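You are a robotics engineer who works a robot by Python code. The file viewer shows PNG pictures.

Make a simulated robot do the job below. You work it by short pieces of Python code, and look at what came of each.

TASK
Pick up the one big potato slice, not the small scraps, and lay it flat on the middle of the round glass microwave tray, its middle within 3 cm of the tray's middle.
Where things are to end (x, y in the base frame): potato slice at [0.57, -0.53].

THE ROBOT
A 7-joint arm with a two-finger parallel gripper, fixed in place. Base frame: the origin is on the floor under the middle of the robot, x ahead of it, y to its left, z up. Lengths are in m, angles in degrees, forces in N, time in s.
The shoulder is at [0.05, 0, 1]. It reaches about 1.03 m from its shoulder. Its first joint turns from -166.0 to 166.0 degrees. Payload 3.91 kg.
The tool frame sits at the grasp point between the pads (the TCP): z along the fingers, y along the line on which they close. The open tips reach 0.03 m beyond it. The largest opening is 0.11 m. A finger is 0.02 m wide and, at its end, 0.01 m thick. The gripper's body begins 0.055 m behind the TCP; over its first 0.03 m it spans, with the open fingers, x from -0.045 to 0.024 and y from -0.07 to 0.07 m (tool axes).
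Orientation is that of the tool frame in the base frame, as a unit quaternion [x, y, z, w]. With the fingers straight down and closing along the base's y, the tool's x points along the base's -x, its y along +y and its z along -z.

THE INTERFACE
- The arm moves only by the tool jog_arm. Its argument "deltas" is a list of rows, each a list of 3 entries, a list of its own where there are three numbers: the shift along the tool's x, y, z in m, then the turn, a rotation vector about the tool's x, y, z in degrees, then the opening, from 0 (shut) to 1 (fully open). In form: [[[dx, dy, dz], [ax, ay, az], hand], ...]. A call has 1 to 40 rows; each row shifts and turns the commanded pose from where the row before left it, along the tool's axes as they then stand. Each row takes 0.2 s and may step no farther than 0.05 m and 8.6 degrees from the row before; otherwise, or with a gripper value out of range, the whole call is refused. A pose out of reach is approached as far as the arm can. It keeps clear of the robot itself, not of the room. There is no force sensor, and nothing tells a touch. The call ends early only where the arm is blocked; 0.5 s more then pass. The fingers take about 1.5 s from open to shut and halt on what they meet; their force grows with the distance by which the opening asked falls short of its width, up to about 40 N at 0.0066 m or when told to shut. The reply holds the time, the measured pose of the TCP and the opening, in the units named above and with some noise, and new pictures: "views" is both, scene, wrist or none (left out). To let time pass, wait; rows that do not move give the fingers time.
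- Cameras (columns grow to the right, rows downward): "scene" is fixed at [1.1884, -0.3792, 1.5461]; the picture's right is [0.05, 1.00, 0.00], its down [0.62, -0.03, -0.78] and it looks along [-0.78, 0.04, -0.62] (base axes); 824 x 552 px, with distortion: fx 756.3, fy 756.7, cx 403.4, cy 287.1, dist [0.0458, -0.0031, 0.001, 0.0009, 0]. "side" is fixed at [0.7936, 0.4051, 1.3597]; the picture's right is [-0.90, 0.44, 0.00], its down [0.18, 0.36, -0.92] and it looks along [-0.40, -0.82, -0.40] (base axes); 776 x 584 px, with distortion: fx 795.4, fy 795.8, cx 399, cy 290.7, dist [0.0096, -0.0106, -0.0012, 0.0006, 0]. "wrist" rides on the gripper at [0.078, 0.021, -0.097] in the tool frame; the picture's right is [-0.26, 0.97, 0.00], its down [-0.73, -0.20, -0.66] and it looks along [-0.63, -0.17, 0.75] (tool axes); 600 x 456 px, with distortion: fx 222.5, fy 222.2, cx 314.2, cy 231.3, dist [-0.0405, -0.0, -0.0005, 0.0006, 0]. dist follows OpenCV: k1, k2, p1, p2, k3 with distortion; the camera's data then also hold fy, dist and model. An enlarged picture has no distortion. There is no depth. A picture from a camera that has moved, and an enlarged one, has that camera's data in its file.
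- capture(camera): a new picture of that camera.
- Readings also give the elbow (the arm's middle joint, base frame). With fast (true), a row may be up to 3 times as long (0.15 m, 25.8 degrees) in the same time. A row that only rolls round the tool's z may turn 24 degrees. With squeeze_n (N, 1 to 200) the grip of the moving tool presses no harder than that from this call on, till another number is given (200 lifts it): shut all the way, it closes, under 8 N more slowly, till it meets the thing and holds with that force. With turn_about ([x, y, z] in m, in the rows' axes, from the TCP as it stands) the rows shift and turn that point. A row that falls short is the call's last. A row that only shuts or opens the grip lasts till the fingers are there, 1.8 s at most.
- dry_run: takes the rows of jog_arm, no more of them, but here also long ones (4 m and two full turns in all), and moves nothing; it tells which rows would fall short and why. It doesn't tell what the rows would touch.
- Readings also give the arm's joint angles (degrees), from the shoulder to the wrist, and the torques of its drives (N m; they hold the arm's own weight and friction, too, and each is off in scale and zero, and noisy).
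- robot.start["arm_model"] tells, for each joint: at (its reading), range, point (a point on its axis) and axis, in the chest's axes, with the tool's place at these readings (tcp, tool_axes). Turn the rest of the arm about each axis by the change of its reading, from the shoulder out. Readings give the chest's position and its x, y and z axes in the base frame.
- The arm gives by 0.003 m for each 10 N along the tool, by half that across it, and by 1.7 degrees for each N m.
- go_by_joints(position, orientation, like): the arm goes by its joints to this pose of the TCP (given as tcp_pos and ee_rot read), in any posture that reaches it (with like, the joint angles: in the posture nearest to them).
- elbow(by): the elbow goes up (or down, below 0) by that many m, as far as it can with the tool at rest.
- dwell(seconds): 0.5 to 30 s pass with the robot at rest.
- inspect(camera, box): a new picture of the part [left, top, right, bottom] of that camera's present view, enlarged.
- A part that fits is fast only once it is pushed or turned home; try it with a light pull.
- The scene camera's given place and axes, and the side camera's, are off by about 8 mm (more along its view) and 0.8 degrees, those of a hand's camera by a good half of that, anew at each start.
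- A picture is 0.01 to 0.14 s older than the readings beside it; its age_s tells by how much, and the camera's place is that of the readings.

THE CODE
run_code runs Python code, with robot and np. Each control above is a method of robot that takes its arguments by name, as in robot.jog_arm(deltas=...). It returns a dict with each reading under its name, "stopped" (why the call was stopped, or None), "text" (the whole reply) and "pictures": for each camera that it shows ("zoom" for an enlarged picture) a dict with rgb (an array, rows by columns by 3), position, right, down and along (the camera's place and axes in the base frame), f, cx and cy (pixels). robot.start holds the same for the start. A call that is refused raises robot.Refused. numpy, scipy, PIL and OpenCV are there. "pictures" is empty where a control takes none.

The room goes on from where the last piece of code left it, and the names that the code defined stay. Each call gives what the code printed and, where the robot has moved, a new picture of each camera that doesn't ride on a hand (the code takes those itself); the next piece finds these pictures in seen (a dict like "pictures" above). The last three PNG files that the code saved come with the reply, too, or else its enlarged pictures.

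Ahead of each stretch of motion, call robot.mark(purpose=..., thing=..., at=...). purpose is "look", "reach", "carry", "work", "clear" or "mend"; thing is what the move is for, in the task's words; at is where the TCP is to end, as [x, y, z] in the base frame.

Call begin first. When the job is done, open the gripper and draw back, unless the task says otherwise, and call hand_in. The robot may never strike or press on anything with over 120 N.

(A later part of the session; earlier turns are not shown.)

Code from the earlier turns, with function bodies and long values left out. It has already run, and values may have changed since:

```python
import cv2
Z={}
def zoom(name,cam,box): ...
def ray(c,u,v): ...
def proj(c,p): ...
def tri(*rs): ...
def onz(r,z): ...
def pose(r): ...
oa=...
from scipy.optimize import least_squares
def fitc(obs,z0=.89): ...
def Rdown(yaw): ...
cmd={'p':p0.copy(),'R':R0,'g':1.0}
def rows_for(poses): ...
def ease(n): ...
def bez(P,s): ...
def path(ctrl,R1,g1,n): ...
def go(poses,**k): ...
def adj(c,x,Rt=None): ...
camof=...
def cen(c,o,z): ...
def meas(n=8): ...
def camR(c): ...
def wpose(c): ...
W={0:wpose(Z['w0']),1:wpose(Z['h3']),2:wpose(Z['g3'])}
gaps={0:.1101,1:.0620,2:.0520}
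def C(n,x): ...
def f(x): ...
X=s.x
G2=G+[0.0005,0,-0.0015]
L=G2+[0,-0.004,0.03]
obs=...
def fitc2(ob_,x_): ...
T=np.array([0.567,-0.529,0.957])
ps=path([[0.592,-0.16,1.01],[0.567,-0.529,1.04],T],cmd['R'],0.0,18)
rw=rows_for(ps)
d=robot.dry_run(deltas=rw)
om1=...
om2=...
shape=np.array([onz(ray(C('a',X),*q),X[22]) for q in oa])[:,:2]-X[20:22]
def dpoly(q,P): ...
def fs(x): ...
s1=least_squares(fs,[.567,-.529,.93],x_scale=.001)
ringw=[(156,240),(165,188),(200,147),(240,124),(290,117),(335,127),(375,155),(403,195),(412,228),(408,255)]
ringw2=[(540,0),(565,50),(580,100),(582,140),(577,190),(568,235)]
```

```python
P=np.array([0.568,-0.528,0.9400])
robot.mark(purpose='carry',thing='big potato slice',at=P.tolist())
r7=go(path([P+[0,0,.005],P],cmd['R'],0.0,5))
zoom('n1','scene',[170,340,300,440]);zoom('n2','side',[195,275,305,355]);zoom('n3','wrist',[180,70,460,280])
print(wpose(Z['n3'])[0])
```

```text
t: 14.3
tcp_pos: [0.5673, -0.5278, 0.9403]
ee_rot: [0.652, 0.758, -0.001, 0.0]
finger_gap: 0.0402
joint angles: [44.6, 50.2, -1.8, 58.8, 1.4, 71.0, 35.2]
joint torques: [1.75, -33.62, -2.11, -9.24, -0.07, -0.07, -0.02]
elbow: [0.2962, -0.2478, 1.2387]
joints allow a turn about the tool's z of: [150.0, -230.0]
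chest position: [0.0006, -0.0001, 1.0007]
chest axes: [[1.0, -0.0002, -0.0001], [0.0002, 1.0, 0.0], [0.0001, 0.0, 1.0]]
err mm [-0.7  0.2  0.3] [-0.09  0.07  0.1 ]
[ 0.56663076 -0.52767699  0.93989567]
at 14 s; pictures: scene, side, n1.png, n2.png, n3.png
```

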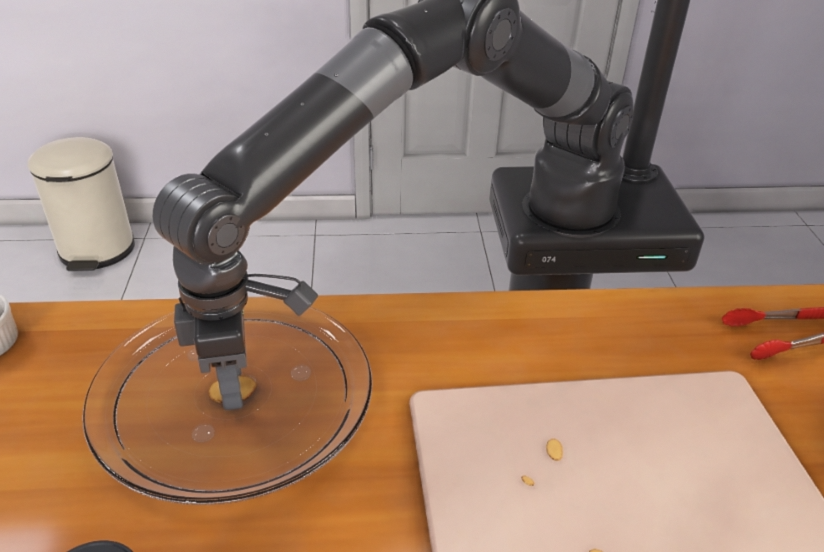

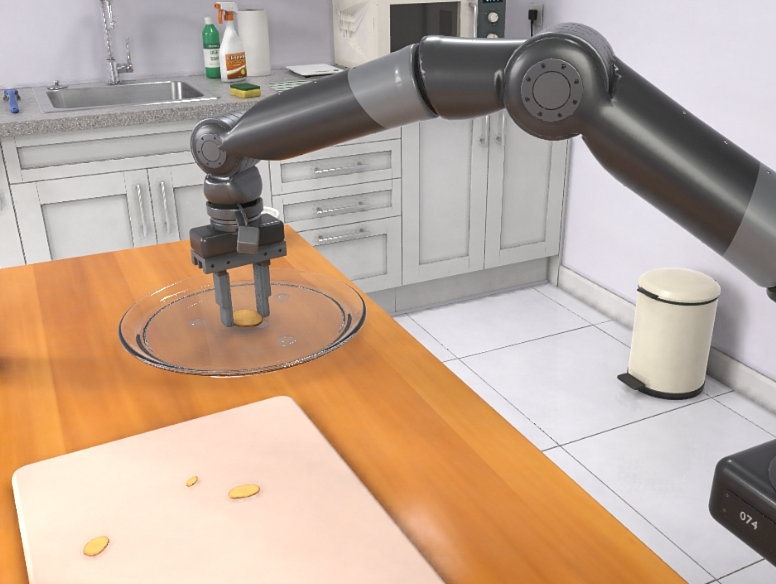

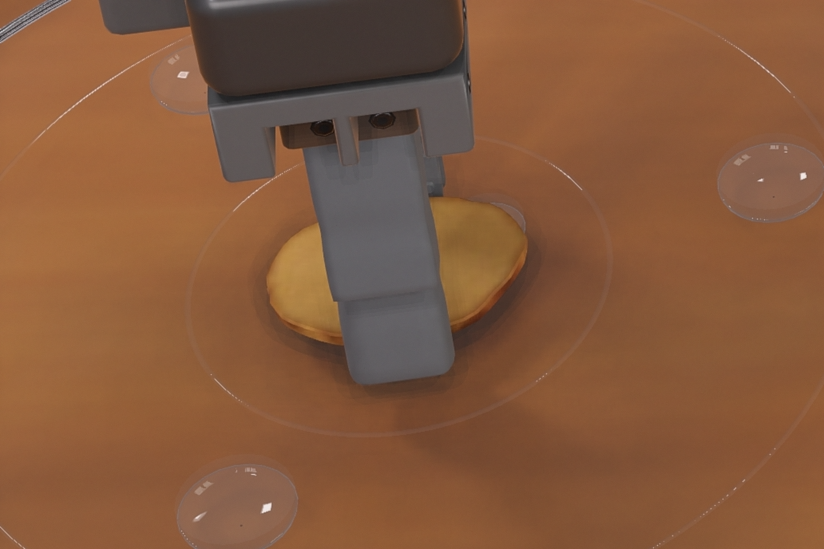

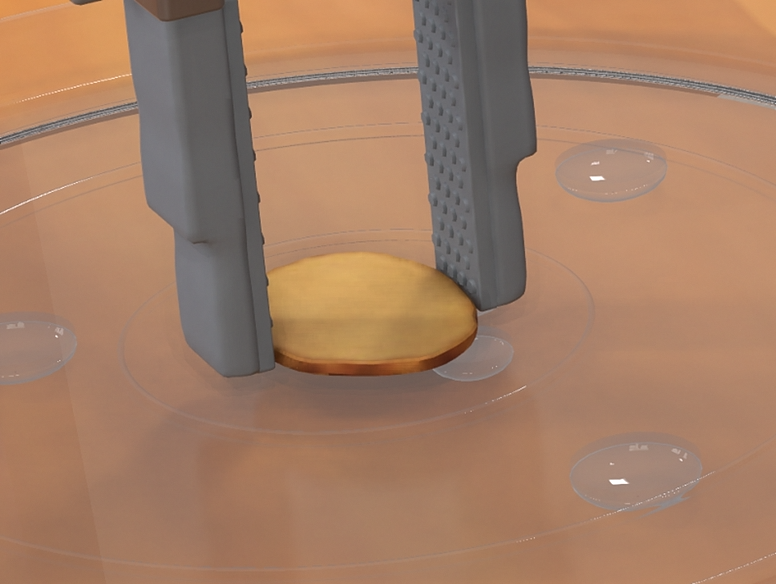

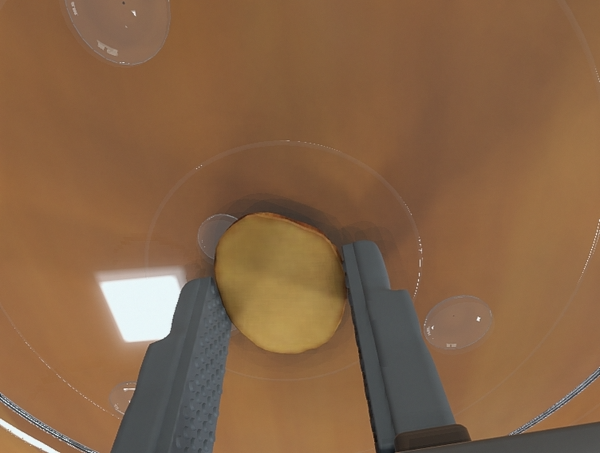

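```python
camof.update(n1=0,n2=1)
def shift(a,b,box):
    l,t,r,bt=box;A=Z[a]['rgb'][t:bt,l:r];m=cv2.matchTemplate(Z[b]['rgb'],A,cv2.TM_CCOEFF_NORMED);_,v,_,loc=cv2.minMaxLoc(m);return np.array(loc)-[l,t],v
d1,v1=shift('m1','n1',(240,190,470,370));d2,v2=shift('m2','n2',(170,220,480,368));print(d1,v1,d2,v2)
def fs(x): return [dpoly(onz(ray(C(n,X),*(np.array(q)+d)),x[2])[:2]-x[:2],shape) for n,o,d in(('n1',om1,d1),('n2',om2,d2)) for q in o]
s2=least_squares(fs,[.567,-.528,.914],x_scale=.001);print('held slice top',s2.x.round(4),np.abs(s2.fun).max())
```

```text
[19  0] 0.9447850584983826 [ 9 10] 0.9501676559448242
held slice top [ 0.5668 -0.5276  0.9145] 0.0016203593127176623
at 14 s; pictures: none, as the robot has not moved
```

```python
E=np.array([0.53,-0.50,1.10])
robot.mark(purpose='clear',thing='big potato slice',at=E.tolist())
first=[(P,cmd['R'],0.55)]
up=[(bez([P,P+[0,0,.10],E],s),cmd['R'],0.55+0.45*min(1,1.5*s)) for s in ease(9)]
r8=go(first+up)
zoom('e1','scene',[70,280,390,510]);zoom('e2','side',[195,285,305,355]);zoom('e3','scene',[170,340,300,440])
```

```text
t: 17.3
tcp_pos: [0.531, -0.4998, 1.1007]
ee_rot: [0.652, 0.758, -0.001, 0.001]
finger_gap: 0.1099
joint angles: [44.8, 38.2, -2.7, 57.5, 1.7, 84.1, 34.4]
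joint torques: [0.48, -29.0, -2.46, -9.92, -0.17, 0.0, 0.04]
elbow: [0.2546, -0.2074, 1.3052]
joints allow a turn about the tool's z of: [150.0, -220.0]
chest position: [0.0005, -0.0001, 1.0007]
chest axes: [[1.0, -0.0002, -0.0001], [0.0002, 1.0, 0.0], [0.0001, 0.0, 1.0]]
err mm [1.  0.2 0.7] [-0.16 -0.01  0.1 ]
at 17 s; pictures: scene, side, e1.png, e2.png, e3.png
```

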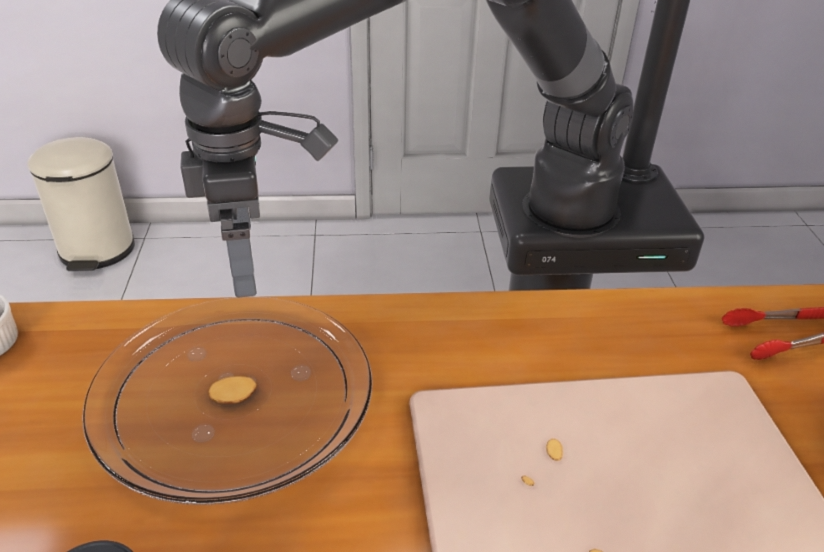

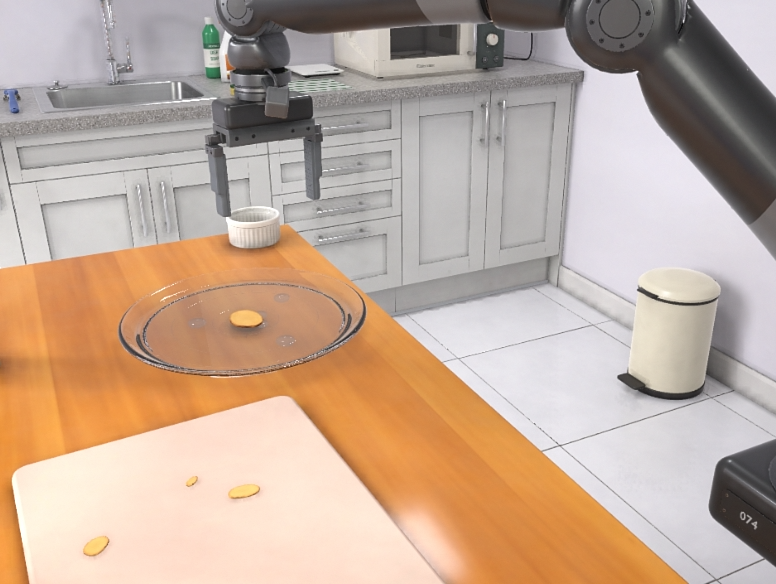

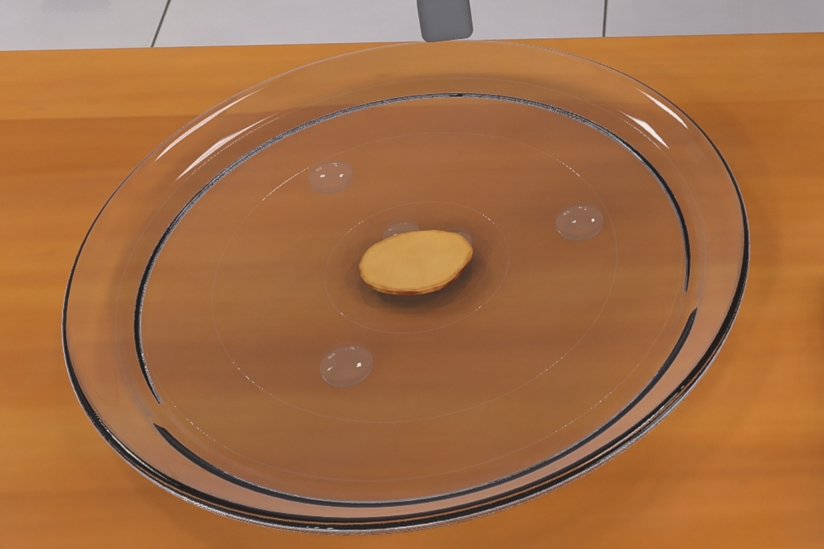

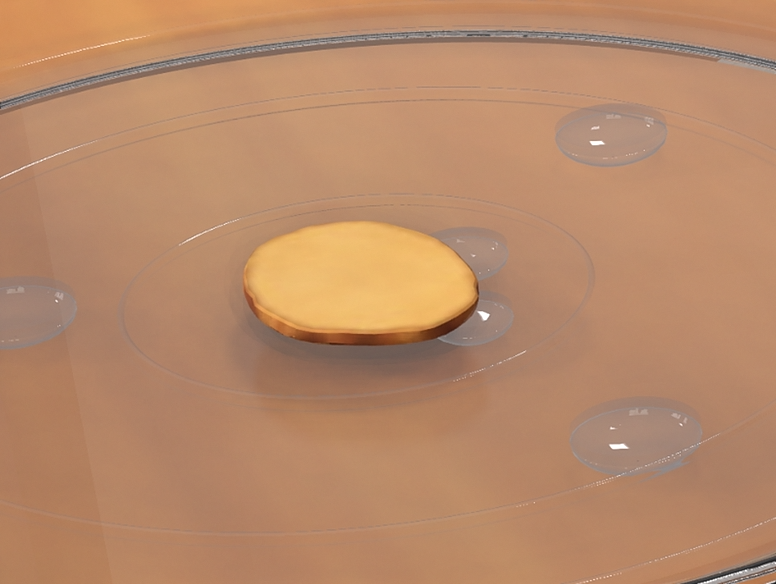

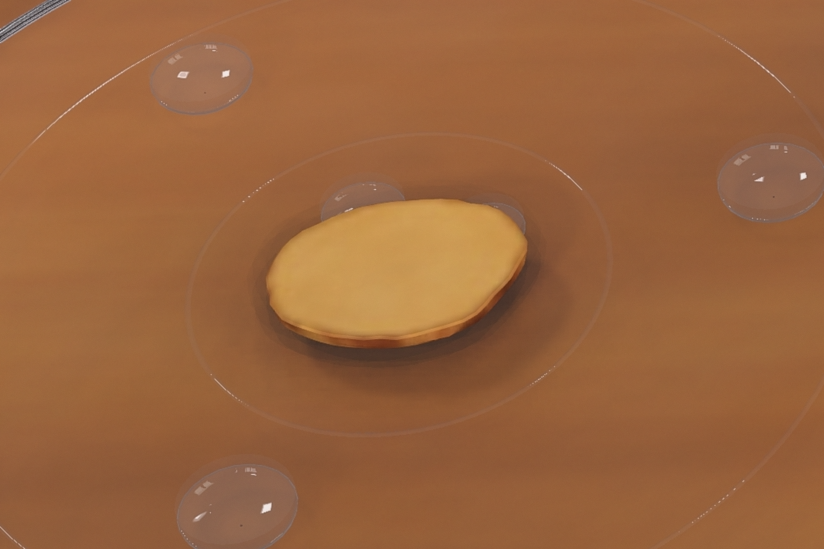

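```python
camof.update(e3=0,e2=1)
q,e=tri(ray(C('e3',X),397,269),ray(C('e2',X),361,278));ctr=fitc2(obs['rim'],X)[0]
print(q.round(4),e,'to tray middle',np.linalg.norm(q[:2]-ctr[:2]).round(4),'to stated',np.linalg.norm(q[:2]-[.57,-.53]).round(4))
```

```text
[ 0.5673 -0.5277  0.9141] [np.float64(0.0005101965345952781), np.float64(0.0005101965345955865)] to tray middle 0.0009 to stated 0.0036
at 17 s; pictures: none, as the robot has not moved
```

Request:
hand_in()

```text
Handed in.
```

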